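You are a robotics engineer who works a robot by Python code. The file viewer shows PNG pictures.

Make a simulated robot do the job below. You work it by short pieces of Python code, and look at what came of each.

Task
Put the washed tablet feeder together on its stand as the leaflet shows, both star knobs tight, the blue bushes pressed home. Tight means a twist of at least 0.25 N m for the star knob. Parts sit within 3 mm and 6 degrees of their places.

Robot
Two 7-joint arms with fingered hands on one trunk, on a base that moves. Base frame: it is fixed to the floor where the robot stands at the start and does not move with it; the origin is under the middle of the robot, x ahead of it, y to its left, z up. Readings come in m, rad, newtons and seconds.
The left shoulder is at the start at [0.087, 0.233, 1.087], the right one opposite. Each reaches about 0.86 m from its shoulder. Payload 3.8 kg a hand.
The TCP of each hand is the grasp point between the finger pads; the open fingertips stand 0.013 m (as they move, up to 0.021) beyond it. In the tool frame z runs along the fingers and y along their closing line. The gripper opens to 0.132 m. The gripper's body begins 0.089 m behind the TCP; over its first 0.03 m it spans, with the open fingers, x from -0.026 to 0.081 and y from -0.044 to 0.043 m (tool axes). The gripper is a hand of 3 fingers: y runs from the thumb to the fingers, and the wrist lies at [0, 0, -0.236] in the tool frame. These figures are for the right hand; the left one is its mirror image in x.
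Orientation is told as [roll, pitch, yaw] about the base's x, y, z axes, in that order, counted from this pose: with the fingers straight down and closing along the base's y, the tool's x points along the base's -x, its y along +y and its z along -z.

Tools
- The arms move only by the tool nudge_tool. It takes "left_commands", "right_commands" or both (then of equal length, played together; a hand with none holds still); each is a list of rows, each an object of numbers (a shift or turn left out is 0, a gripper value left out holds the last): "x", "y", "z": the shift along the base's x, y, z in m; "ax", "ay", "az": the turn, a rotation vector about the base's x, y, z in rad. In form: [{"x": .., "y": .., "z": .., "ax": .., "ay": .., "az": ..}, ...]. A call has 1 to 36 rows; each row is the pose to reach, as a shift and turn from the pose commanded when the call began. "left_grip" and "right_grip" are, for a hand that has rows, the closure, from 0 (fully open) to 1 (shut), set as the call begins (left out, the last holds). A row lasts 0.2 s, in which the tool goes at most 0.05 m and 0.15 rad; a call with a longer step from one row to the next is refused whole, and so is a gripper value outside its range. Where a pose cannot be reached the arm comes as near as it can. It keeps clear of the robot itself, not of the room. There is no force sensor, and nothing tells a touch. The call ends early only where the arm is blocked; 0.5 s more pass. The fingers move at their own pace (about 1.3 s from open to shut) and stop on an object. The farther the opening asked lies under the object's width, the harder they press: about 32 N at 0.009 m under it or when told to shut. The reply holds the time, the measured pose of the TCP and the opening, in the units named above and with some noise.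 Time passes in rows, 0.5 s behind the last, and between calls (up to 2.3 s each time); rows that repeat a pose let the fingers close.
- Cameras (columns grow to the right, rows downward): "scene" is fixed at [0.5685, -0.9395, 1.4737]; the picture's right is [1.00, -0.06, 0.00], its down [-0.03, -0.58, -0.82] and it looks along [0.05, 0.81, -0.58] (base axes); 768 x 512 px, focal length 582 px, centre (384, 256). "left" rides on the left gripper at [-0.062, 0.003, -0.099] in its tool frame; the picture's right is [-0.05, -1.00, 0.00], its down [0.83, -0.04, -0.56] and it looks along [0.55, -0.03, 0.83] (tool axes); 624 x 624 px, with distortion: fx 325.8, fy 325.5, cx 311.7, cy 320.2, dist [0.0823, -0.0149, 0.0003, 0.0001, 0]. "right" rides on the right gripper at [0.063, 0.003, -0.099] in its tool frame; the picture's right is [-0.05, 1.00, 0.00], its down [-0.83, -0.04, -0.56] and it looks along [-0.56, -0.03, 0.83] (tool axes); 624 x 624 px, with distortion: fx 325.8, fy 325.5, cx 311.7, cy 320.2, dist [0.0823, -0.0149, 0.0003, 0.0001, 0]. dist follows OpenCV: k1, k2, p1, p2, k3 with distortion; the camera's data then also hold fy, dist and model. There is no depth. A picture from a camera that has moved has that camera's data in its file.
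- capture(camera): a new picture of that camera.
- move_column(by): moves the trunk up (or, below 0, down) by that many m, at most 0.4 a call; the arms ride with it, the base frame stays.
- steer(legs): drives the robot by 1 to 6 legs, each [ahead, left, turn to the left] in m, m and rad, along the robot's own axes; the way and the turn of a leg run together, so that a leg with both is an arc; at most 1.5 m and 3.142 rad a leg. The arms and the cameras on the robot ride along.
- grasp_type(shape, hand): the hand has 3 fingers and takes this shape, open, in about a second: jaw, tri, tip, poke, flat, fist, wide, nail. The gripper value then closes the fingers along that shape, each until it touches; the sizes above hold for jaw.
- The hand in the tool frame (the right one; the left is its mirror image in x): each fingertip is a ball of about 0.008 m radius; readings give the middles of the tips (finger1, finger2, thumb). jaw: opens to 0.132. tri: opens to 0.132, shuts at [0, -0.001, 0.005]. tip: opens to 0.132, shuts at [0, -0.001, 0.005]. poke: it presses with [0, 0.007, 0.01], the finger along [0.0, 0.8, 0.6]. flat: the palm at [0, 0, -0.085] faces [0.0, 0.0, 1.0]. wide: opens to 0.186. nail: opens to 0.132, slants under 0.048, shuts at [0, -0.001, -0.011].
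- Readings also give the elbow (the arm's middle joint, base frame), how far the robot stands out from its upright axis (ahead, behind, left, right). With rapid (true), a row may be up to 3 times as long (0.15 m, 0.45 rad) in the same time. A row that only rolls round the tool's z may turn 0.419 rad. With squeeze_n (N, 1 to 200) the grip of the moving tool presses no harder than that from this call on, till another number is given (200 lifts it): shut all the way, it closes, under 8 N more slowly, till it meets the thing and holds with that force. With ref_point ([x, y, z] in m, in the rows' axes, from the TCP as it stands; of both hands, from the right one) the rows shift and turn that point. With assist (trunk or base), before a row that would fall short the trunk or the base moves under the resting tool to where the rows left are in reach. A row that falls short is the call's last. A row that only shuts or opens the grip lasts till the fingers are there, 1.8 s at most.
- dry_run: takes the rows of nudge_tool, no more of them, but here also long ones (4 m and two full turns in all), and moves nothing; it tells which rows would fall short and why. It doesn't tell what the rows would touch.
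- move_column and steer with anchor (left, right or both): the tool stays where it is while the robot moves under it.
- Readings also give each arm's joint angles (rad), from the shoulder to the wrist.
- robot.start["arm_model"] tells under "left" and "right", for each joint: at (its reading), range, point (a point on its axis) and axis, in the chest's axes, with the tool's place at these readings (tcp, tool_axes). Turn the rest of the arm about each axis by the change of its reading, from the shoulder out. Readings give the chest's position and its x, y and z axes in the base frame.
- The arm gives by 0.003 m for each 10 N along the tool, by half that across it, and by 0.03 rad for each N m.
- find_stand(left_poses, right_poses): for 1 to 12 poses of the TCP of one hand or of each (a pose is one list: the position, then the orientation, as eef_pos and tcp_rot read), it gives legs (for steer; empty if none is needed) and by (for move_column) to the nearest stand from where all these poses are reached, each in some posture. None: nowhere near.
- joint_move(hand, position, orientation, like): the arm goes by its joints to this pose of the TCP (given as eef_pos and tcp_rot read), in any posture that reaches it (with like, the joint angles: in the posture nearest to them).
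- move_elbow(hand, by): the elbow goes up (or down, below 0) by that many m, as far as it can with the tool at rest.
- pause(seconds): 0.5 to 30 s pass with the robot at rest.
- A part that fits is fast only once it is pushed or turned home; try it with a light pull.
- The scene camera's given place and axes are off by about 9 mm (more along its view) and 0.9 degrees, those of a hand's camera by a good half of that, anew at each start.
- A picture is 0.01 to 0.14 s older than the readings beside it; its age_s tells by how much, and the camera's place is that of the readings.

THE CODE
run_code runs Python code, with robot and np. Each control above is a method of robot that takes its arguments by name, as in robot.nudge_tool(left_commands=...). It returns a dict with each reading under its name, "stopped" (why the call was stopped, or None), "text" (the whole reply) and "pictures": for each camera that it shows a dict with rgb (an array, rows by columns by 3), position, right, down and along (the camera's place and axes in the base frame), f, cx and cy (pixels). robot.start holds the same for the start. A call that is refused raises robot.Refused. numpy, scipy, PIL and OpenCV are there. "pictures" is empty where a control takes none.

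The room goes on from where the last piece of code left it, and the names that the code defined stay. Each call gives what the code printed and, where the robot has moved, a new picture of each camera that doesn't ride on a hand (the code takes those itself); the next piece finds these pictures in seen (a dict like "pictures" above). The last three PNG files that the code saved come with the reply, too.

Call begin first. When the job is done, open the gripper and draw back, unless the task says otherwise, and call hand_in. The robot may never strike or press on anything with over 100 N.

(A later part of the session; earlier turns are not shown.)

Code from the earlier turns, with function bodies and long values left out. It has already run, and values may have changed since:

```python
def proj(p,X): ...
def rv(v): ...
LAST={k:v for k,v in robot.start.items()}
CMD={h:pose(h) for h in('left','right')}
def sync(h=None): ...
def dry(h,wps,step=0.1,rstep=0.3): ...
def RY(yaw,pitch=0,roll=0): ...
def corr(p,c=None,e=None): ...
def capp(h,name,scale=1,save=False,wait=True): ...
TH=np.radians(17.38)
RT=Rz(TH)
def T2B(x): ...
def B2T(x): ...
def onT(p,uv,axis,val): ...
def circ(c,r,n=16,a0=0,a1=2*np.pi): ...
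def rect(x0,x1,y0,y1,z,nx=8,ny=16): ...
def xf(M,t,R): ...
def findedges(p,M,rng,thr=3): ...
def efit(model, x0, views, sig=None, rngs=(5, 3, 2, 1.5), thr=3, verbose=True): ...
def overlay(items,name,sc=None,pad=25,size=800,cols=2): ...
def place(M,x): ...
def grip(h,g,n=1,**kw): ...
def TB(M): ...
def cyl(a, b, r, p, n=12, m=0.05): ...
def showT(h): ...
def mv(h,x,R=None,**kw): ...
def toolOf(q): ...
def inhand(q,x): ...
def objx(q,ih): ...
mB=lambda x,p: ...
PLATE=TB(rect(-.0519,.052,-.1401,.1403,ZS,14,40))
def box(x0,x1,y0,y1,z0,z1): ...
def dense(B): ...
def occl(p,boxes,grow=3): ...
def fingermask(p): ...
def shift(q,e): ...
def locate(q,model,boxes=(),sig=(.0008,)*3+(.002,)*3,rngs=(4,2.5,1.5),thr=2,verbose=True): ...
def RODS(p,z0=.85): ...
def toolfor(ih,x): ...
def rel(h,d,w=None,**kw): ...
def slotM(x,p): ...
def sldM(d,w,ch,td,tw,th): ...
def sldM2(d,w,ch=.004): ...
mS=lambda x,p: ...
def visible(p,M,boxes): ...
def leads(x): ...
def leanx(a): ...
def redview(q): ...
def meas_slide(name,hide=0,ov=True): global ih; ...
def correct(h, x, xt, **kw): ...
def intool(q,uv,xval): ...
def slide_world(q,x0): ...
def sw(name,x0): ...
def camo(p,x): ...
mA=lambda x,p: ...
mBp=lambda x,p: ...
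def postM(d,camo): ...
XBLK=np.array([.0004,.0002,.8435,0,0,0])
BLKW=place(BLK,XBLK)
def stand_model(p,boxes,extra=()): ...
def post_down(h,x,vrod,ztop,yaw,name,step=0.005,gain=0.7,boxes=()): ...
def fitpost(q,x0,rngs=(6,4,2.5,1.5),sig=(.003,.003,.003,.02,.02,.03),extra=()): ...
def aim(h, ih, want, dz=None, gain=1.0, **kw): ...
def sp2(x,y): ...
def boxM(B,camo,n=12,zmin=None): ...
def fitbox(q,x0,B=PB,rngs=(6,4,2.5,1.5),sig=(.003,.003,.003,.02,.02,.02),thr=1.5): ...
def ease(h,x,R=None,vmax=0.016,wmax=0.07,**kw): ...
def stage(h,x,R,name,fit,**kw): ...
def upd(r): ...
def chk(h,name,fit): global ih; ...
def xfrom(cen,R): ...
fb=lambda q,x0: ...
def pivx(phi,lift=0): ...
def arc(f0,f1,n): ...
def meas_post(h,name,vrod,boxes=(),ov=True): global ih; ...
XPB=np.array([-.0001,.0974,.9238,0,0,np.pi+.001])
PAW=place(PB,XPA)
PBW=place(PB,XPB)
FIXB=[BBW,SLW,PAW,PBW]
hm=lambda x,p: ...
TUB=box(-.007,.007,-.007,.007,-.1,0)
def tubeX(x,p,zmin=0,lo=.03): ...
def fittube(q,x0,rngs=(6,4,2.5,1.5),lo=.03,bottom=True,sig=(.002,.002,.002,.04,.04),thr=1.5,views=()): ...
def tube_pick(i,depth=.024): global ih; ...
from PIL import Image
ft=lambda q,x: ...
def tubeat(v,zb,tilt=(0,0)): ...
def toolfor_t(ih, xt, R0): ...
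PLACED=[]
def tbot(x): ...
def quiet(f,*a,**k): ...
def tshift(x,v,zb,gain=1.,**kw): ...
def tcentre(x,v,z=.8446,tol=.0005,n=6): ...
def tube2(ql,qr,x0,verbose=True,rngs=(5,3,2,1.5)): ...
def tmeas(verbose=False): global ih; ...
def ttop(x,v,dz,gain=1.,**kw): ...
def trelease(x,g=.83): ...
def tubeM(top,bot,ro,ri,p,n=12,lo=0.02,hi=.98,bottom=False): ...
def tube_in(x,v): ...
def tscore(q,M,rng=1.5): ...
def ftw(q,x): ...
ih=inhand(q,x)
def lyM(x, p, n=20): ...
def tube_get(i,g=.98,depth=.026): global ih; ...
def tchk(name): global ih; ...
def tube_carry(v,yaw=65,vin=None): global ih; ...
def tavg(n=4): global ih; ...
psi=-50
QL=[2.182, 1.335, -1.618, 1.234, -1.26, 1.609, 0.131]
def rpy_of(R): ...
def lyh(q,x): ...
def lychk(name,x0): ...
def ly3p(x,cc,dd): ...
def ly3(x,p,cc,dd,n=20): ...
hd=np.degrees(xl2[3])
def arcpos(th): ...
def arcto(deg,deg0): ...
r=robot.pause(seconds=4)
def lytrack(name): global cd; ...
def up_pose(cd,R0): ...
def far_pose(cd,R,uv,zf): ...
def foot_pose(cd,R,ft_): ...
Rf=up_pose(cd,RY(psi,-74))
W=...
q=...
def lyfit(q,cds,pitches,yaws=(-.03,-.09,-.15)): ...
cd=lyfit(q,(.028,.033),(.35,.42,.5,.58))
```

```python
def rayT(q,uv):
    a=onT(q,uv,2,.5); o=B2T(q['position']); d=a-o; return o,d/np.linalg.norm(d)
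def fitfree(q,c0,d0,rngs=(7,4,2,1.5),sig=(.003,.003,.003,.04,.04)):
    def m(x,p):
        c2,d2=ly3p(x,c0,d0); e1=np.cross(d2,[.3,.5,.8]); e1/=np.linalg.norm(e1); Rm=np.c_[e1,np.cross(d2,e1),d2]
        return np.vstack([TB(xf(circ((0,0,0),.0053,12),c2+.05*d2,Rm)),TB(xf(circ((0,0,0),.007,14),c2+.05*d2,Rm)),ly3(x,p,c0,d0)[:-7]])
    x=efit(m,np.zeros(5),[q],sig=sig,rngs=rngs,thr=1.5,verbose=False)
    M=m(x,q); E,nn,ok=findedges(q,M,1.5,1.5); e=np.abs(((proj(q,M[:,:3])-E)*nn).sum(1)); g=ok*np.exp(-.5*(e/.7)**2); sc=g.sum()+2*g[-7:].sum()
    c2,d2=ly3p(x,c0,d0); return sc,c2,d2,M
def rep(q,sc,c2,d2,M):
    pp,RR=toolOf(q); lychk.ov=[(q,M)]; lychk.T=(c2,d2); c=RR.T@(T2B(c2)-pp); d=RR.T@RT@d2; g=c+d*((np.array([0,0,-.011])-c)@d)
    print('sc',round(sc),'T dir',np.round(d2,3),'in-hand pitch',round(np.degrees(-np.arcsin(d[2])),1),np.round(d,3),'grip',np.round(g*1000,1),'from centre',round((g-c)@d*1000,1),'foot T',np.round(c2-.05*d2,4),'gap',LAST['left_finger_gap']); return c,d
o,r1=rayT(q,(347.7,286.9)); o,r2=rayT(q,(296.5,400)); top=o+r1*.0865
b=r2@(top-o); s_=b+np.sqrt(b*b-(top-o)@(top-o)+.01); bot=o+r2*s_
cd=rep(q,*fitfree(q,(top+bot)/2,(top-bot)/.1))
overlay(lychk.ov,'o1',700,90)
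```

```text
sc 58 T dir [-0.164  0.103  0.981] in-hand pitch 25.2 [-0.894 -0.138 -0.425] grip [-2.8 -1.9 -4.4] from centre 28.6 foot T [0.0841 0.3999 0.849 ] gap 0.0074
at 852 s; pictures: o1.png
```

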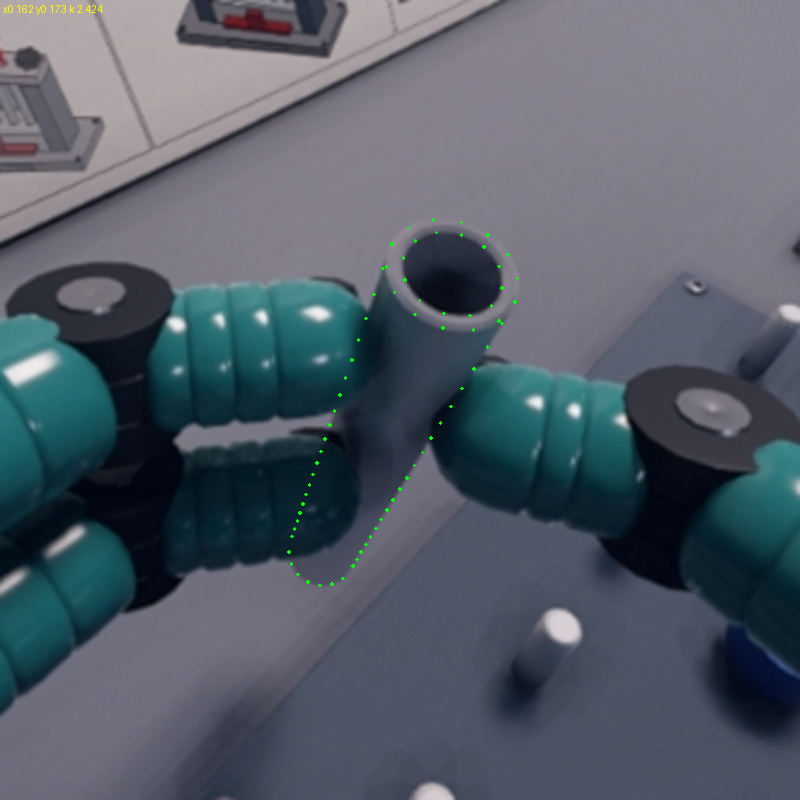

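```python
def lytrack(name):
    global cd
    q=corr(capp('left',name)); pp,RR=toolOf(q); best=None
    for dp in (0,.05,-.04,.1):
        Rr_=rv([0,-dp,0]); g0=np.array([0,-.001,-.006]); c=g0+Rr_@(cd[0]-g0); d=Rr_@cd[1]
        r_=fitfree(q,B2T(pp+RR@c),RT.T@RR@d)
        if best is None or r_[0]>best[0]: best=r_
    cd=rep(q,*best); lytrack.sc=best[0]; return q
def pegs(q,ids=(2,3,4)):
    m=lambda x,p: np.vstack([TB(circ((.0372+x[0],.224+.048*i+x[1],.835+x[2]),.0039,10)) for i in ids])
    x=efit(m,[0,0,0],[q],sig=(.002,.002,.0005),rngs=(6,4,2,1.5),thr=3); pegs.M=m(x,q); return x
e=pegs(q,(3,4))
Rf=up_pose(cd,CMD['left'][1]); a=foot_pose(cd,Rf,(.06,.416,.845))
t=dry('left',[(T2B(a),Rf),(T2B(foot_pose(cd,Rf,(.0372,.416,.843))),Rf),(T2B(foot_pose(cd,Rf,(.0372,.416,.812))),Rf)]); print(t[:250])
if t.startswith('every'):
    ease('left',a,Rf,vmax=.01,wmax=.05); print(LAST['left_joint angles']); r=robot.pause(seconds=.5); upd(r)
    q=lytrack('pv'); e=pegs(q,(3,4))
    overlay([(q,np.vstack([lychk.ov[0][1],pegs.M]))],'o1',700,60)
```

```text
n 20 med 0.18 in 0.85 x mm [ 0.7  0.2 -1.6] sd [0.12 0.24 0.57]
every row is in reach
left fingertips at the last pose, as now bent (base frame): [[0.497, 0.32, 0.901], [0.488, 0.324, 0.879], [0.48, 0.302, 0.893]]
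left T [0.0619 0.4142 0.92  ] cmd [0.0628 0.4147 0.9189] rot err [ 0.    -0.005  0.002] gap 0.0074 tips [[-11.8, 10.0, -11.9], [12.1, 10.9, -11.8], [0.6, -14.0, -12.5]]
[0.264, 1.531, 0.159, 1.573, -0.583, 0.902, -2.7]
sc 54 T dir [-0.012  0.001  1.   ] in-hand pitch 25.5 [-0.892 -0.143 -0.43 ] grip [-2.9 -1.8 -4.4] from centre 28.5 foot T [0.0598 0.4157 0.846 ] gap 0.0074
n 14 med 0.35 in 0.71 x mm [-0.4  0.7 -0. ] sd [0.26 0.19 0.49]
at 854 s; pictures: scene, o1.png
```

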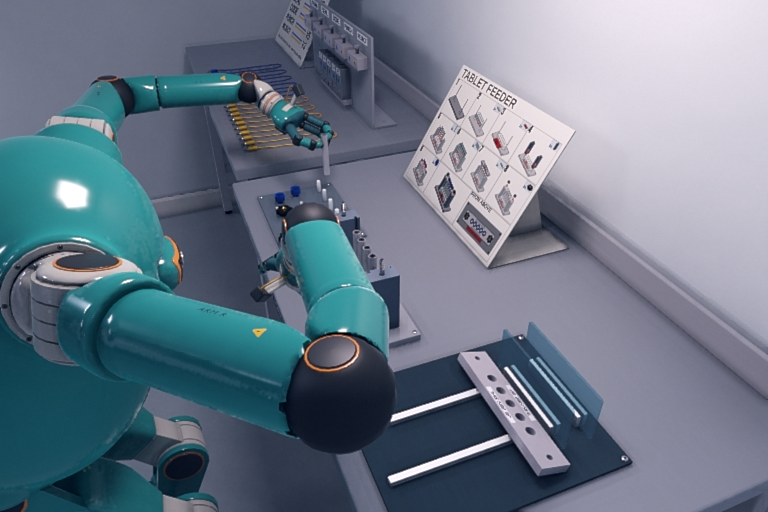

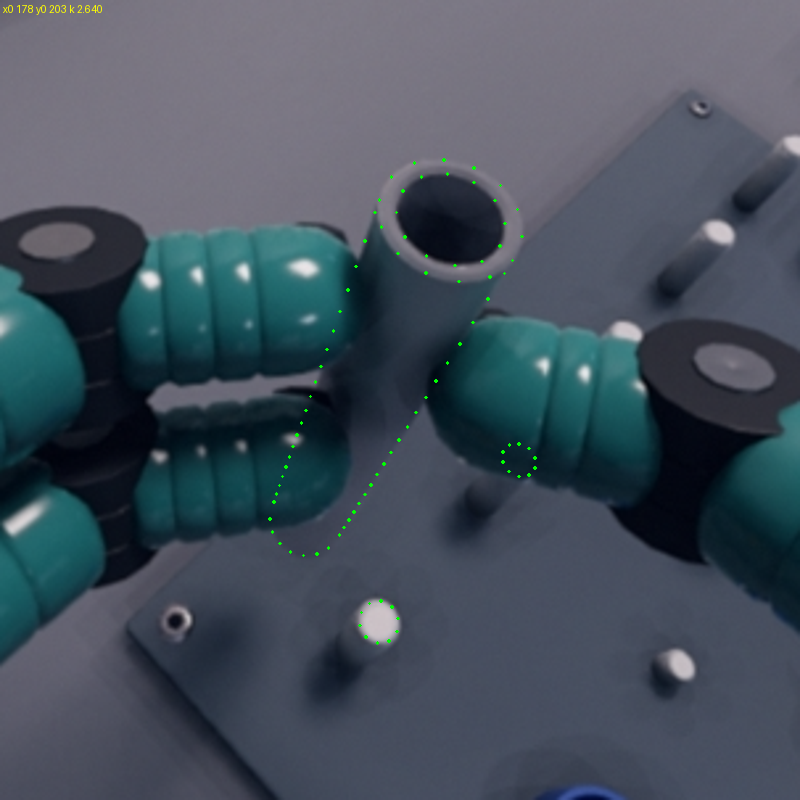

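```python
ft0=lychk.T[0]-.05*lychk.T[1]; pg=np.array([.0372+e[0],.416+e[1],.835])
c=B2T(CMD['left'][0]); ease('left',c+(pg+[0,0,.007]-ft0),vmax=.006); r=robot.pause(seconds=.6); upd(r)
q=lytrack('pv'); e2=pegs(q,(0,1,2,4))
overlay([(q,np.vstack([lychk.ov[0][1],pegs.M]))],'o1',700,30)
u0=np.round(proj(q,T2B(pg)[None])[0]).astype(int)
im=q['rgb'][u0[1]-40:u0[1]+40,u0[0]-40:u0[0]+40].astype(float); Image.fromarray(np.clip(im*2.2,0,255).astype(np.uint8)).resize((720,720),Image.BICUBIC).save('o2.png')
```

```text
left T [0.0406 0.4155 0.9155] cmd [0.0398 0.4157 0.9149] rot err [ 0.    -0.006  0.   ] gap 0.0074 tips [[-11.8, 10.0, -11.9], [12.1, 10.9, -11.8], [0.6, -14.0, -12.5]]
sc 49 T dir [-0.006  0.     1.   ] in-hand pitch 25.3 [-0.893 -0.139 -0.428] grip [-2.8 -1.8 -4.6] from centre 28.3 foot T [0.0378 0.417  0.842 ] gap 0.0074
n 32 med 0.08 in 0.97 x mm [ 0.3  1.1 -0.8] sd [0.1  0.26 0.26]
at 857 s; pictures: scene, o1.png, o2.png
```

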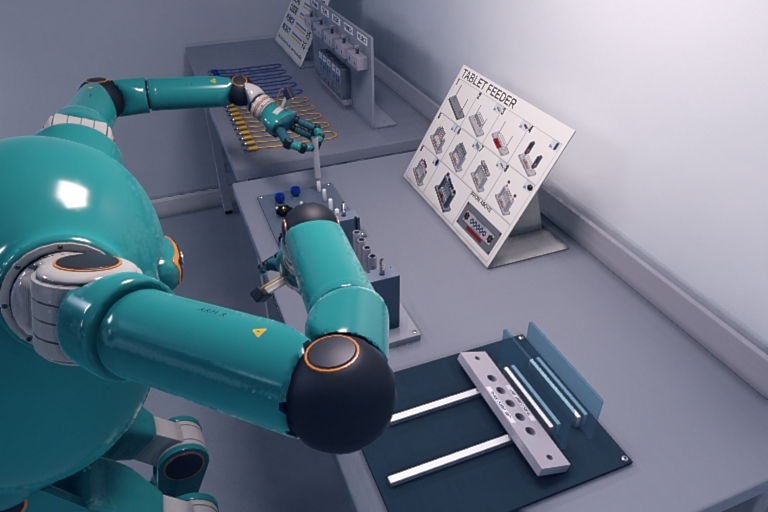

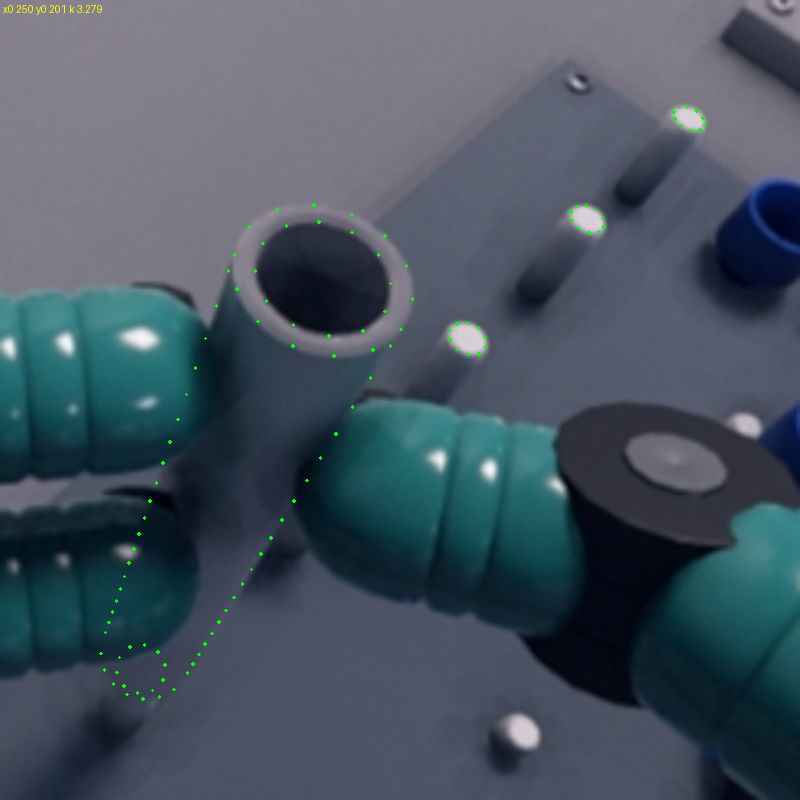

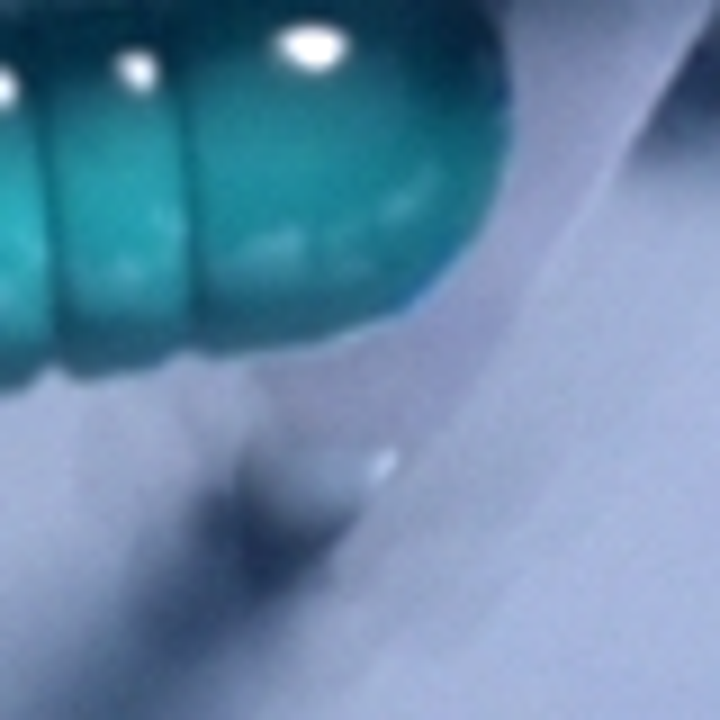

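```python
rel('left',(0,0,-.013),step=.002); r=robot.pause(seconds=.5); upd(r)
q=lytrack('pv')
overlay(lychk.ov,'o1',700,60)
```

```text
left T [0.0396 0.4144 0.9018] cmd [0.0398 0.4157 0.9019] rot err [ 0.    -0.006  0.   ] gap 0.0063 tips [[-12.2, 9.3, -11.2], [12.1, 10.9, -11.8], [0.6, -14.0, -12.5]]
sc 49 T dir [-0.002 -0.006  1.   ] in-hand pitch 24.9 [-0.896 -0.139 -0.421] grip [-2.7 -1.2 -4.8] from centre 28.1 foot T [0.0369 0.4173 0.8281] gap 0.0063
at 860 s; pictures: scene, o1.png
```

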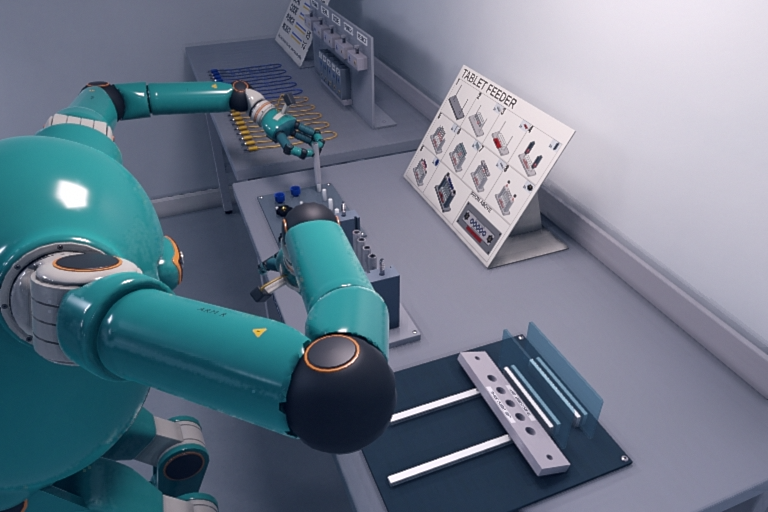

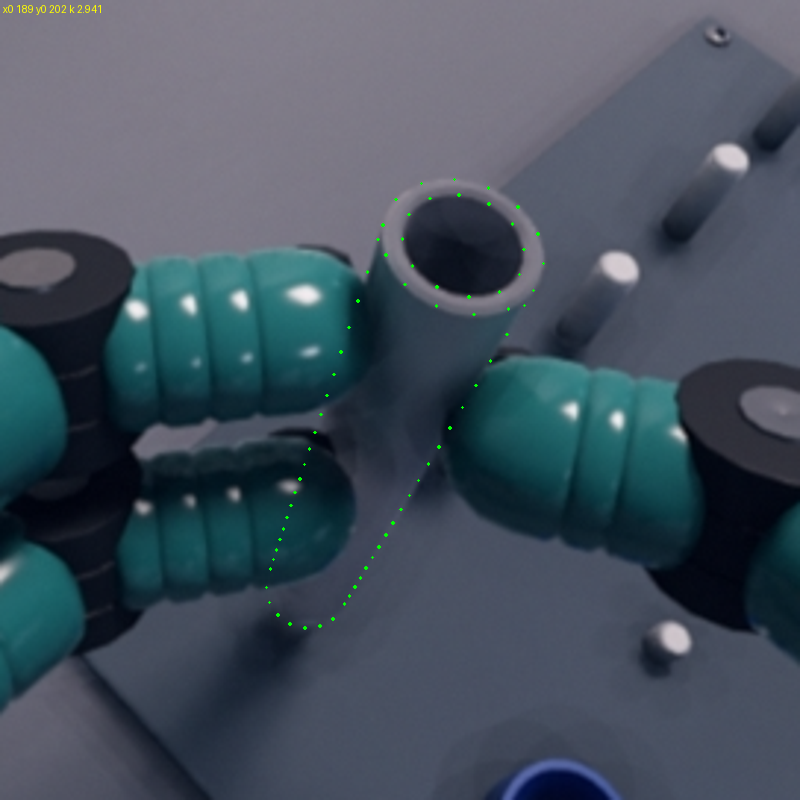

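```python
rel('left',(0,0,-.021),step=.004); r=robot.pause(seconds=.5); upd(r)
q=lytrack('pv')
grip('left',.7,n=3,squeeze_n=200); r=robot.pause(seconds=.8); upd(r)
R=CMD['left'][1]; c=B2T(CMD['left'][0]-R[:,2]*.04)+[0,0,.01]
ease('left',c,vmax=.012)
ease('left',c+[0,0,.08],vmax=.025)
p=capp('left','pv2'); Image.fromarray(p['rgb']).save('now0.png'); print(LAST['left_joint angles'])
```

```text
left T [0.0397 0.4157 0.8829] cmd [0.0398 0.4157 0.8809] rot err [ 0.001 -0.005  0.   ] gap 0.0063 tips [[-12.2, 9.3, -11.2], [12.1, 10.9, -11.8], [0.6, -14.0, -12.5]]
sc 47 T dir [-0.009  0.005  1.   ] in-hand pitch 25.7 [-0.891 -0.139 -0.433] grip [-3.  -1.7 -4.2] from centre 28.6 foot T [0.0372 0.4161 0.808 ] gap 0.0064
left T [0.0175 0.4426 0.9076] cmd [0.0178 0.4444 0.9079] rot err [ 0.001 -0.005  0.002] gap 0.0393 tips [[-11.8, 27.8, -10.3], [12.0, 28.4, -11.2], [0.5, -29.5, -11.8]]
left T [0.0163 0.4432 0.9888] cmd [0.0178 0.4444 0.9879] rot err [ 0.002 -0.004  0.004] gap 0.0393 tips [[-11.8, 27.8, -10.3], [12.0, 28.4, -11.2], [0.5, -29.5, -11.8]]
[-0.058, 1.504, 0.653, 1.611, -0.634, 1.072, -2.566]
at 869 s; pictures: scene, now0.png
```

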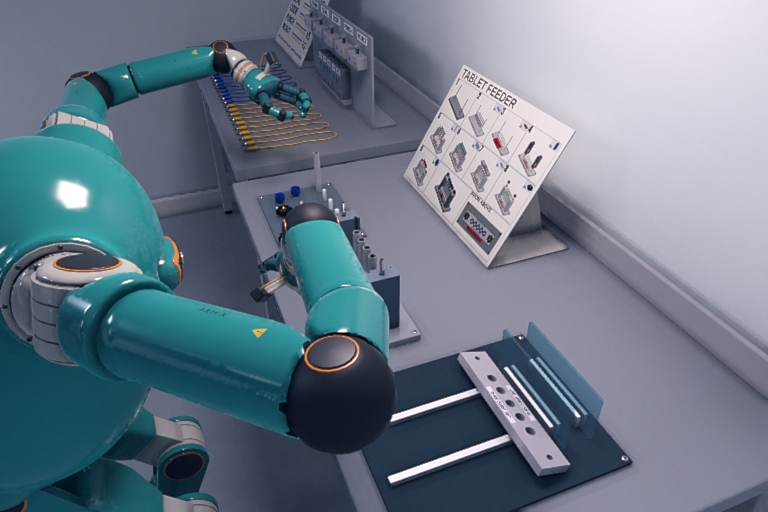

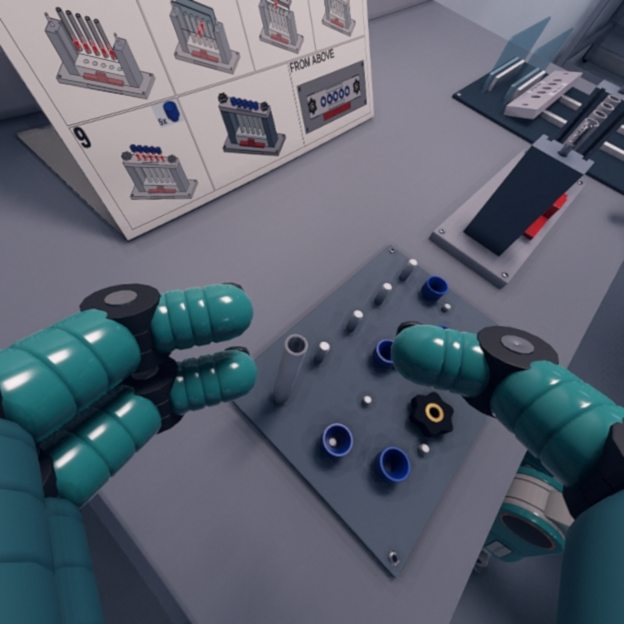

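```python
c=B2T(CMD['left'][0]); quiet(ease,'left',(0.0,.42,1.09),vmax=.035)
r=upd(robot.grasp_type(shape='jaw',hand='left'))
def jmove(h,xT,R,like):
    r=upd(robot.joint_move(hand=h,position=list(T2B(xT)),orientation=list(rpy_of(R)),like=list(like))); sync(h)
    print(r['stopped'],LAST[h+'_joint angles']); showT(h)
jmove('left',(0.02,.39,1.08),RY(80),QL)
```

```text
None [2.353, 1.553, -1.44, 1.506, -1.222, 1.906, 0.332]
left T [0.0193 0.3901 1.0798] cmd [0.0193 0.3901 1.0798] rot err [ 0. -0. -0.] gap 0.1318 tips [[-11.7, 74.4, 4.7], [12.0, 73.5, 4.6], [0.6, -75.1, 4.9]]
at 877 s; pictures: scene
```

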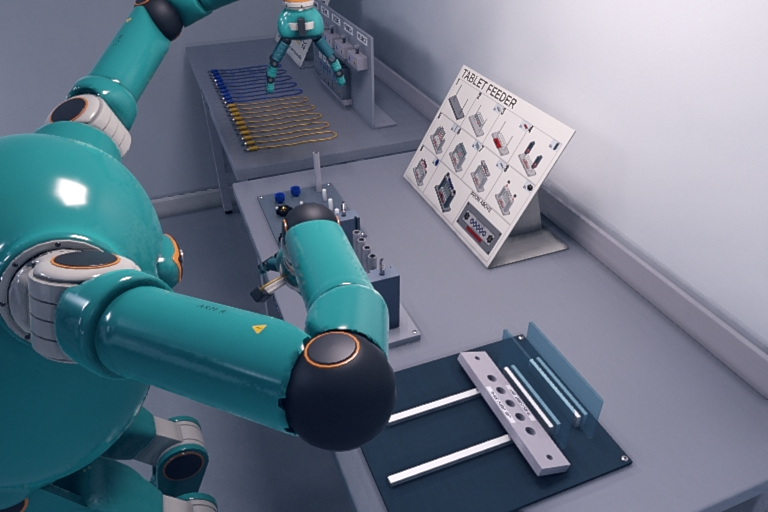

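```python
def tube_get(i,g=.975,depth=.024,sq=8):
    global ih
    c=B2T(CMD['left'][0]); quiet(ease,'left',(c[0],c[1],.99),vmax=.03)
    quiet(ease,'left',(.037,.19+.048*i,.985),RY(90),vmax=.045,wmax=.12,grip=.72)
    q,x=quiet(tube_pick,i,depth=depth); print('open',np.round(ih[0]*1000,1)); ih0=ih
    grip('left',g,squeeze_n=sq); r=robot.pause(seconds=.8); upd(r)
    q,x=chk('left','ta',ftw); print(LAST['left_fingertips'])
    c=B2T(CMD['left'][0]); quiet(ease,'left',c+[0,0,.022],vmax=.008)
    q,x=tchk('tb'); r=robot.pause(seconds=3); upd(r); q,x=tchk('tb')
    quiet(ease,'left',c+[0,0,.046],vmax=.008)
    q,x=tchk('tc'); print(np.round(x,4),LAST['left_fingertips'])
    return q,x
assert abs(LAST['left_joint angles'][0]-2.3)<.6
q,x=tube_get(4)
overlay([(q,fittube.M)],'o1',700,60)
```

```text
open [ -1.    2.9 -24. ]
  sc 77 n 54 med 0.22 in 0.76 x mm [ 37.3 414.5 905.2  16.2  -7.4] sd [0.04 0.25 0.26 2.23 1.31]
ta ih [  1.4   3.  -24.2] turned [  7.9 -15.7  -0.5] gap 0.0057 chest z 1.0723
[[-0.0125, 0.0083, 0.005], [0.0118, 0.0086, 0.0042], [0.0003, -0.0122, 0.0042]]
  sc 70 n 49 med 0.27 in 0.82 x mm [ 38.8 414.3 928.7  10.8   9.3] sd [0.06 0.31 0.32 2.6  1.44]
tb ih [  1.4   2.5 -24. ] turned [-17.1   5.1   0.3] gap 0.0056 chest z 1.0723
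  sc 70 n 48 med 0.23 in 0.85 x mm [ 38.8 414.3 928.6  10.6   8.8] sd [0.05 0.31 0.32 2.71 1.36]
tb ih [  1.4   2.5 -24. ] turned [0.5 0.2 0. ] gap 0.0056 chest z 1.0723
  sc 78 n 53 med 0.24 in 0.85 x mm [ 38.5 415.3 951.5  11.2 -17.8] sd [0.05 0.29 0.3  2.43 1.3 ]
tc ih [  1.5   3.3 -23.9] turned [27.1 -0.6  0.1] gap 0.0056 chest z 1.0723
[ 0.0385  0.4153  0.9515  0.0112 -0.0178  0.    ] [[-0.0125, 0.0083, 0.005], [0.0118, 0.0086, 0.0042], [0.0003, -0.0122, 0.0042]]
at 896 s; pictures: scene, o1.png
```

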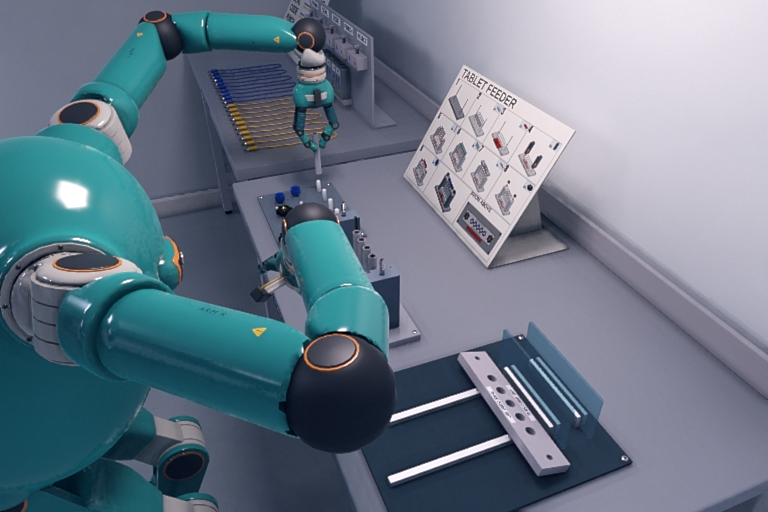

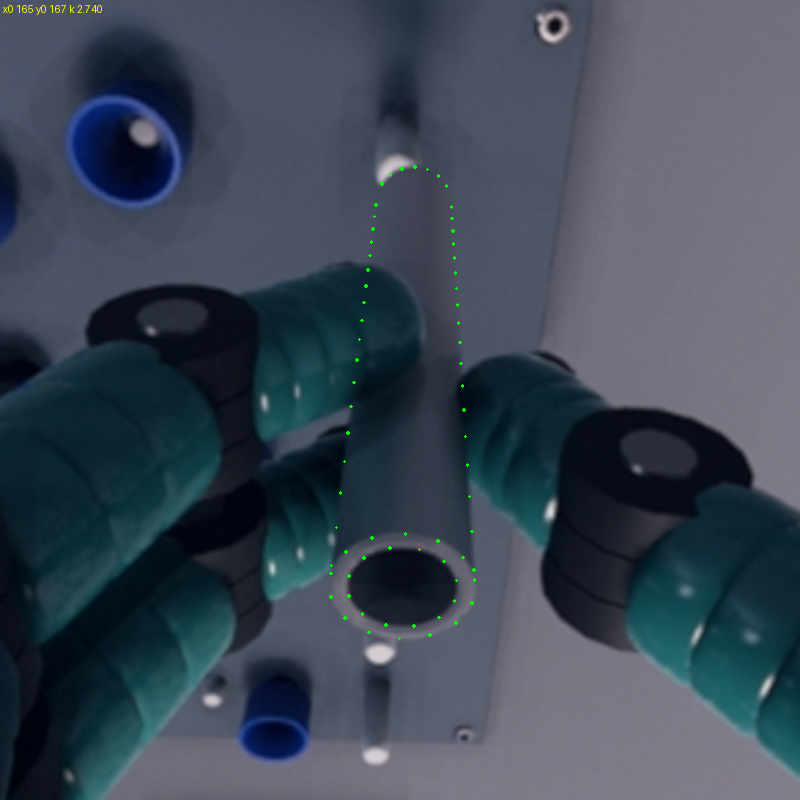

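```python
v=.052
xT,R=toolfor_t(ih,tubeat(v,.855),RY(90)); z=xT[2]
quiet(ease,'left',(.06,.376,z),R,vmax=.010); tchk('td')
quiet(ease,'left',(.065,.25,z),R,vmax=.018); tchk('td')
quiet(ease,'left',(.08,.16,z),R,vmax=.018); tchk('td')
xT,R=toolfor_t(ih,tubeat(v,.868),RY(76))
quiet(ease,'left',(.08,xT[1]+.001,xT[2]),R,vmax=.016); tchk('te')
xT,R=toolfor_t(ih,tubeat(v,.868),RY(76))
ease('left',xT+[0,.001,0],R,vmax=.012)
q,x=chk('left','tf',ftw)
x=tmeas()
overlay(tube2.ov,'o1',700,10)
```

```text
sc 68 n 52 med 0.26 in 0.71 x mm [ 57.1 375.1 954.8   1.1  -0.3] sd [0.05 0.29 0.29 2.41 1.72]
td ih [  1.6   3.3 -23.8] turned [-0.8 -2.4  4.9] gap 0.0056 chest z 1.0723
  sc 83 n 55 med 0.19 in 0.85 x mm [ 63.2 248.6 954.6   1.6  -4.1] sd [0.04 0.28 0.27 2.19 1.02]
td ih [  1.7   3.3 -23.6] turned [ 3.  -0.5 -0.2] gap 0.0056 chest z 1.0725
  sc 88 n 57 med 0.11 in 0.93 x mm [ 77.5 159.2 954.5  -0.6  -4.6] sd [0.04 0.28 0.26 2.23 0.78]
td ih [  1.5   3.4 -23.8] turned [1.3 2.  0.7] gap 0.0056 chest z 1.0763
  sc 81 n 59 med 0.17 in 0.85 x mm [ 77.9  54.2 967.9   0.8  -0.8] sd [0.07 0.26 0.26 2.2  1.01]
te ih [  1.4   3.5 -23.9] turned [   4.1    7.2 -246.4] gap 0.0055 chest z 1.0763
left T [0.0057 0.0534 0.9437] cmd [0.0035 0.0536 0.944 ] rot err [ 0.002 -0.004 -0.001] gap 0.0055 tips [[-12.5, 8.3, 5.0], [11.8, 8.6, 4.2], [0.3, -12.2, 4.2]]
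  sc 79 n 59 med 0.23 in 0.73 x mm [  1.6  53.6 968.2  -1.3  -0.7] sd [0.08 0.28 0.29 2.17 1.07]
tf ih [  1.    3.4 -24.3] turned [ 0.5  2.4 -0.9] gap 0.0055 chest z 1.0807
top [  1.6  53.2 967.3] bot [  1.86  53.1  867.28] tilt [-0.7 -3.1] ih [  1.    3.5 -24.3] gap 0.0055
at 913 s; pictures: scene, o1.png
```

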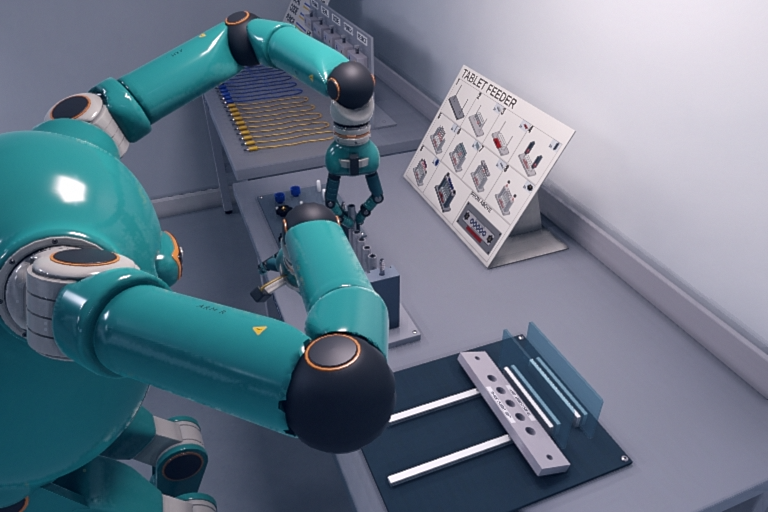

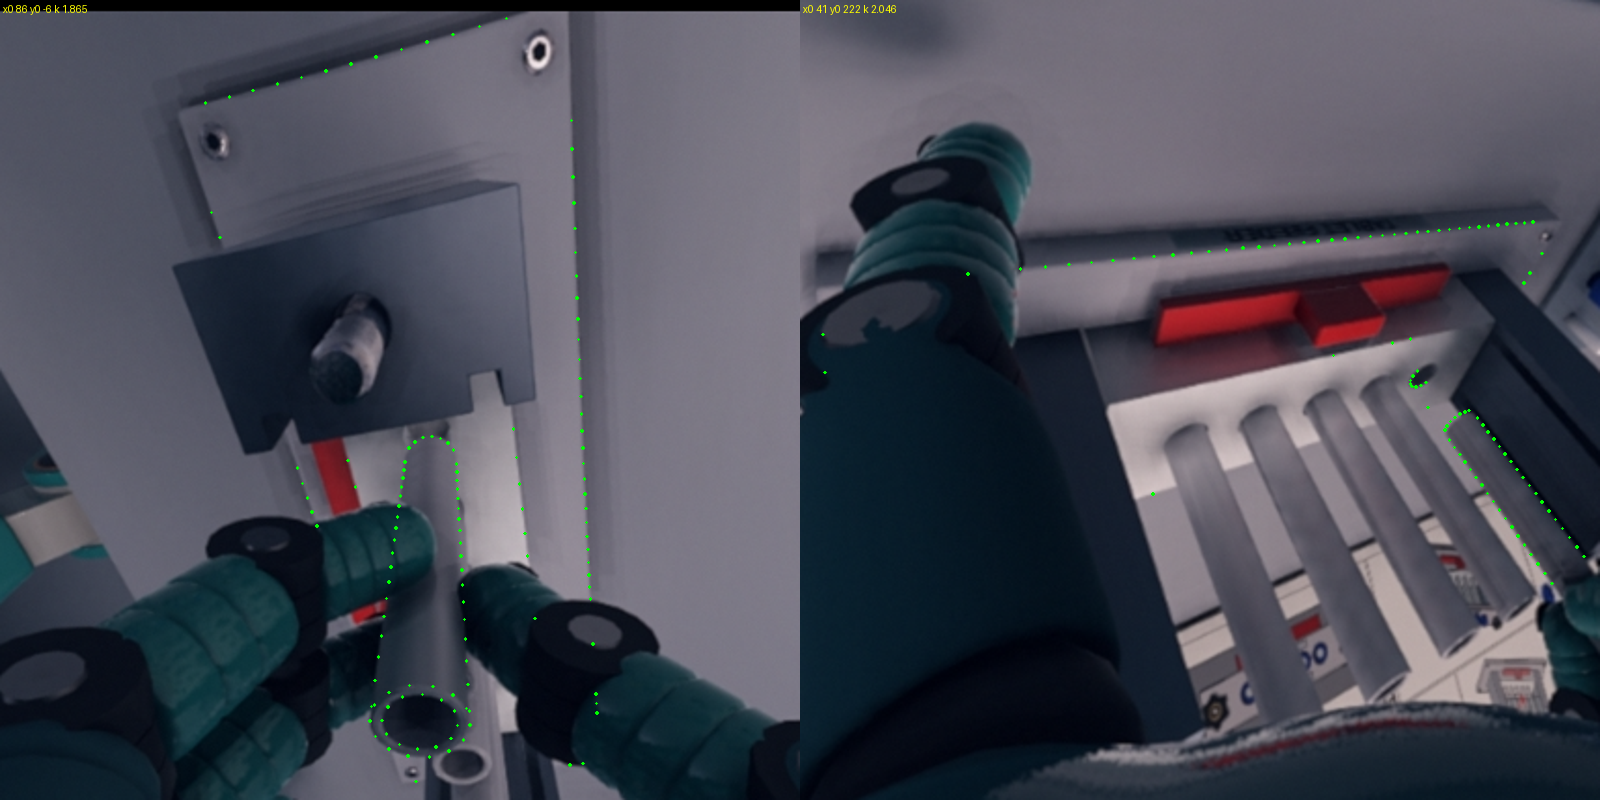

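```python
H5=TB(circ((XBLK[0],XBLK[1]+.052,XBLK[2]),.00725,16))
def tube2(ql,qr,x0,verbose=True,rngs=(5,3,2,1.5)):
    tb=[place(TUB,x0)]+[place(TUB,t) for t in PLACED]
    big=[place(TUB*[1.1,1.1,1,1,1,1],x0)]+tb[1:]
    def sm(p):
        L=[visible(p,PLATE,FIXB+big),visible(p,BLKW,big+[PAW,PBW])]
        if p['h']=='right':
            L+=[visible(p,H5,big[:1])]*2+[cyl(T2B((XBLK[0],XBLK[1]+v_,.85)),T2B((XBLK[0],XBLK[1]+v_,.885)),.007,p,8,0) for v_ in (-.052,-.026,0,.026)]
        else:
            L+=[visible(p,H5,big[:1]+[PBW]),TB(rect((XPB[0],XPB[1],XPB[2]),.0514,.029,10)) if False else np.zeros((0,6))]
        return np.vstack(L)
    a=locate(ql,sm,big[:1],sig=(.0007,)*3+(.002,)*3,rngs=(4,3,2,1.5),verbose=verbose); Ma=locate.M
    b=locate(qr,sm,big[:1],sig=(.001,)*3+(.003,)*3,rngs=(5,3,2,1.5),verbose=verbose); Mb=locate.M
    z=rv(x0[3:6])[:,2]; a0=np.cross([0,0,1],z)[:2]
    zb=tbot(x0)[2]; ins=zb<.8428; lo=max(.03,(.847-zb)/.1)
    def m0(x,p):
        t,bt=tubeX(x,p)
        return tubeM(t,bt,.007,.005,p,18,lo,.6,not ins)[26:] if p['h']=='right' else tubeM(t,bt,.007,.005,p,18,lo,.98,not ins)
    xi=np.r_[x0[:3],a0]; keep={}
    for p in (a,b):
        M=m0(xi,p); mk=occl(p,[PBW],1) if p['h']=='left' else np.zeros((624,624),bool)
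        uv=np.clip(np.round(proj(p,M[:,:3])).astype(int),0,623); keep[p['h']]=~mk[uv[:,1],uv[:,0]]
    m=lambda x,p: m0(x,p)[keep[p['h']]]
    x=efit(m,xi,[a,b],rngs=rngs,thr=1.5,sig=(.002,.002,.002,.02,.02),verbose=verbose)
    tube2.ov=[(a,np.vstack([Ma,m(x,a)])),(b,np.vstack([Mb,m(x,b)]))]; tube2.ov2=[(a,m(x,a)),(b,m(x,b))]; tube2.q=(a,b)
    return np.r_[x,0]
def tmeas(verbose=False):
    global ih
    r=robot.pause(seconds=.5); upd(r)
    ql=corr(capp('left','tm')); qr=corr(capp('right','tmr'))
    x=tube2(ql,qr,objx(ql,ih),verbose); i2=inhand(tube2.q[0],x); 
    print('top',np.round(x[:3]*1000,1),'bot',np.round(tbot(x)*1000,2),'tilt',np.round(x[3:5]*1000,1),'ih',np.round(i2[0]*1000,1),'gap',LAST['left_finger_gap']); ih=i2; return x
x=tmeas(True)
tshift(x,.052,.8475,gain=.8,step=.004); x=tmeas(True)
overlay(tube2.ov,'o1',700,10); overlay(tube2.ov2,'o2',700,30)
```

```text
loc n 64 med 0.1 e [ 0.  -0.3 -0.9  0.8 -0.6  1.4] sd [0.38 0.43 0.36 1.85 1.71 1.09]
loc n 151 med 0.26 e [-0.9  0.5 -0.3 -2.9 -0.  -5. ] sd [0.53 0.61 0.65 2.16 2.5  2.41]
n 101 med 0.22 in 0.84 x mm [  1.9  53.9 967.8  -3.7  -0.7] sd [0.07 0.17 0.18 1.81 0.98]
top [  1.9  53.9 967.8] bot [  1.98  53.5  867.8 ] tilt [-3.7 -0.7] ih [  0.5   3.5 -24.9] gap 0.0055
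loc n 57 med 0.08 e [ 0.3  0.3 -0.4  0.2 -0.5  0.8] sd [0.36 0.33 0.3  1.49 1.75 1.05]
loc n 119 med 0.16 e [-0.5  0.7 -0.4 -3.1  1.2 -5.2] sd [0.7  0.62 0.87 2.63 3.06 2.68]
n 97 med 0.22 in 0.78 x mm [  0.2  51.3 948.3  32.1   8.9] sd [0.06 0.18 0.18 3.42 1.58]
top [  0.2  51.3 948.3] bot [ -0.74  54.55 848.4 ] tilt [32.1  8.9] ih [  1.9   2.6 -24.3] gap 0.0054
at 918 s; pictures: scene, o1.png, o2.png
```

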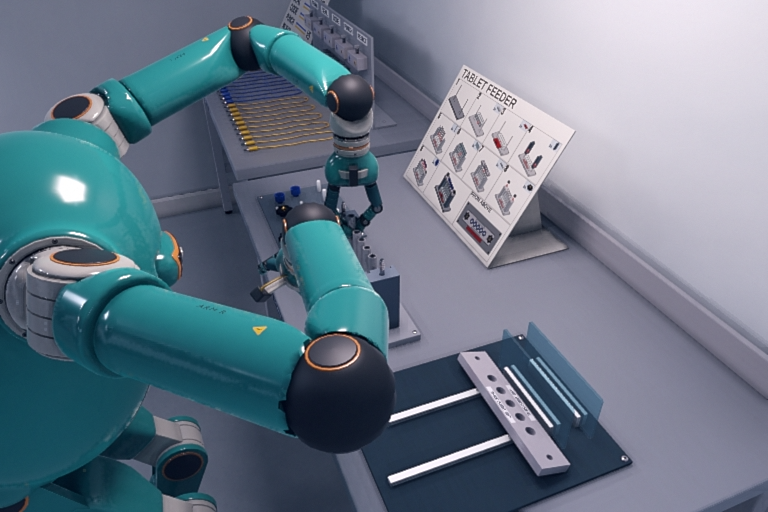

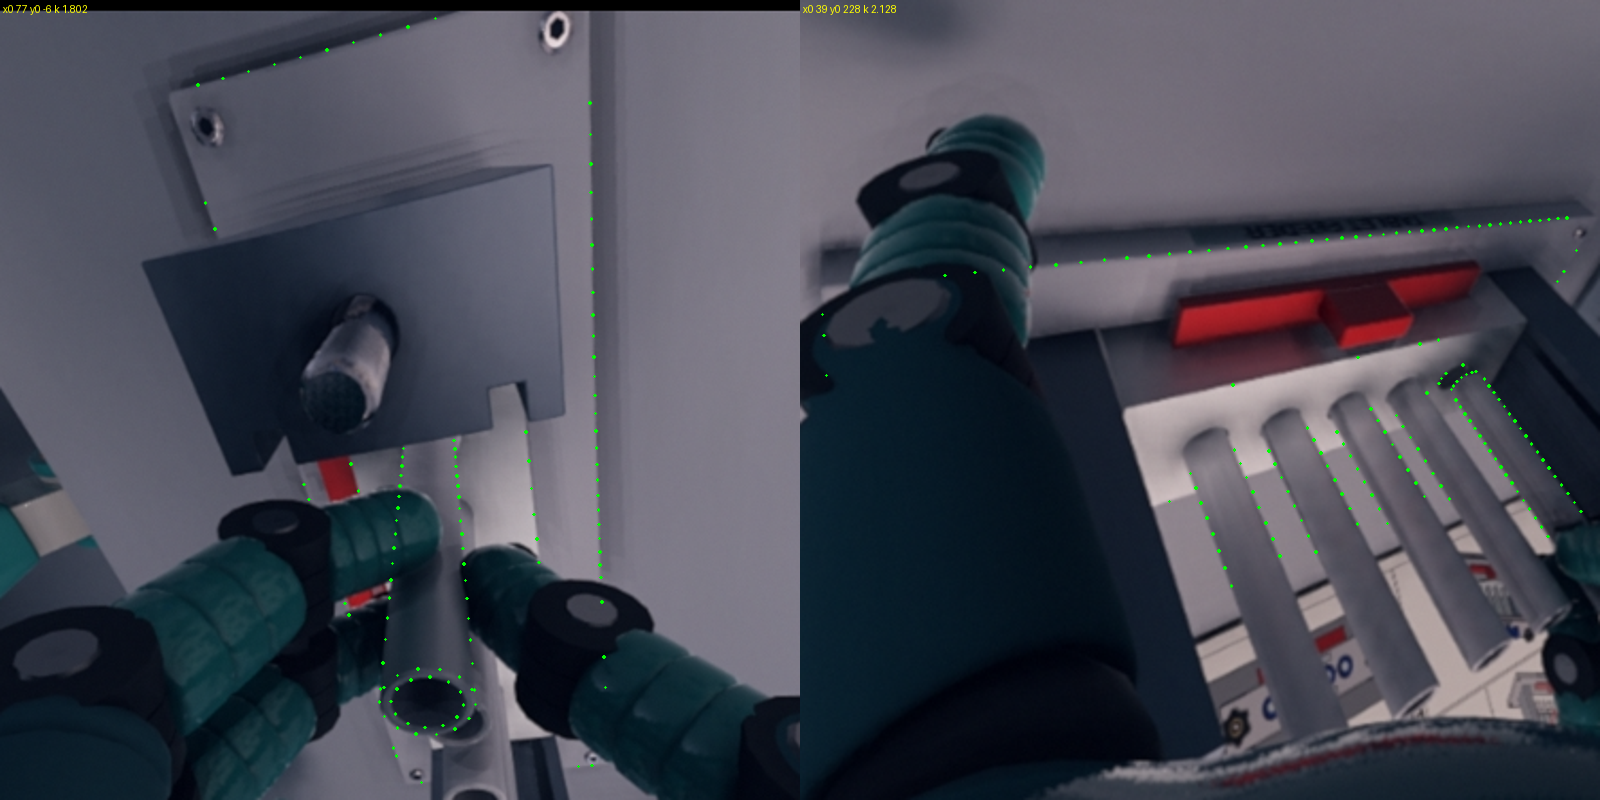

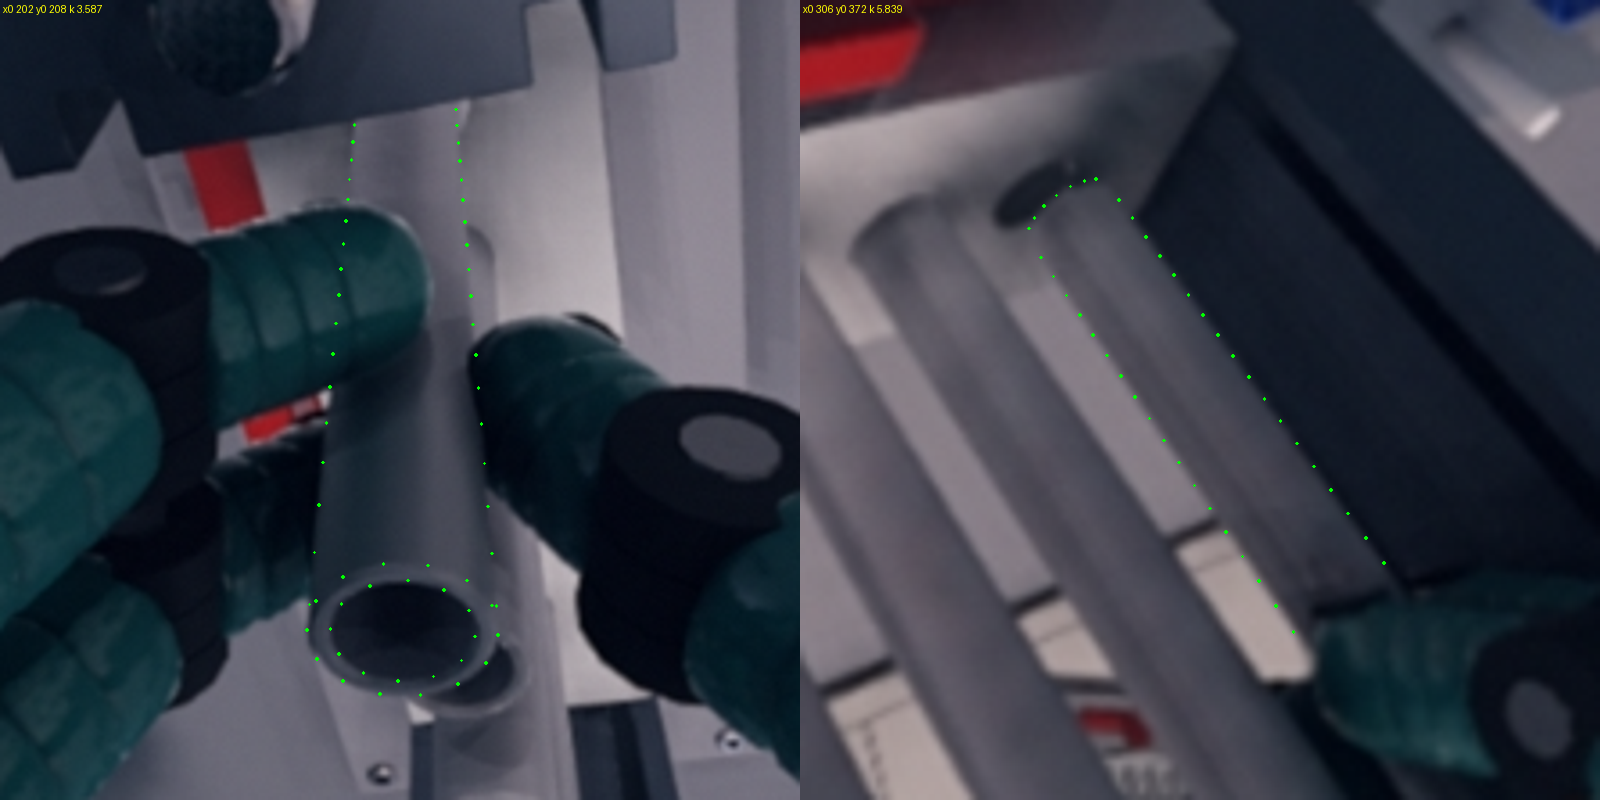

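```python
quiet(correct,'left',x,tubeat(.052,.8465),step=.002,rstep=.012); x=tmeas()
x,ok=tcentre(x,.052,z=.8455); print(ok)
overlay(tube2.ov2,'o2',700,30)
```

```text
top [  0.5  52.5 944.5] bot [  2.33  51.49 844.57] tilt [ -9.8 -18.1] ih [  2.3   3.3 -22.2] gap 0.0052
top [ -0.5  53.9 946.1] bot [ -0.98  49.18 846.25] tilt [-47.1   4.8] ih [  0.7   2.8 -23.5] gap 0.0049
top [  0.2  56.2 946. ] bot [ -0.05  51.53 846.08] tilt [-46.8   2.7] ih [  0.7   3.  -23.5] gap 0.0049
top [ -0.4  57.2 944.4] bot [ -0.61  52.8  844.53] tilt [-43.5   2.2] ih [  1.    3.1 -23.1] gap 0.0049
top [  1.4  56.8 946.1] bot [  0.96  52.73 846.21] tilt [-40.7   3.9] ih [  0.7   2.9 -23.6] gap 0.0048
top [  1.1  56.2 946.2] bot [  1.43  53.73 846.21] tilt [-24.5  -3.2] ih [  1.4   2.9 -23.7] gap 0.0041
top [ -0.5  53.7 944. ] bot [  2.62  52.47 844.07] tilt [-11.9 -31.2] ih [  2.3   3.7 -22.8] gap 0.0042
False
at 934 s; pictures: scene, o2.png
```

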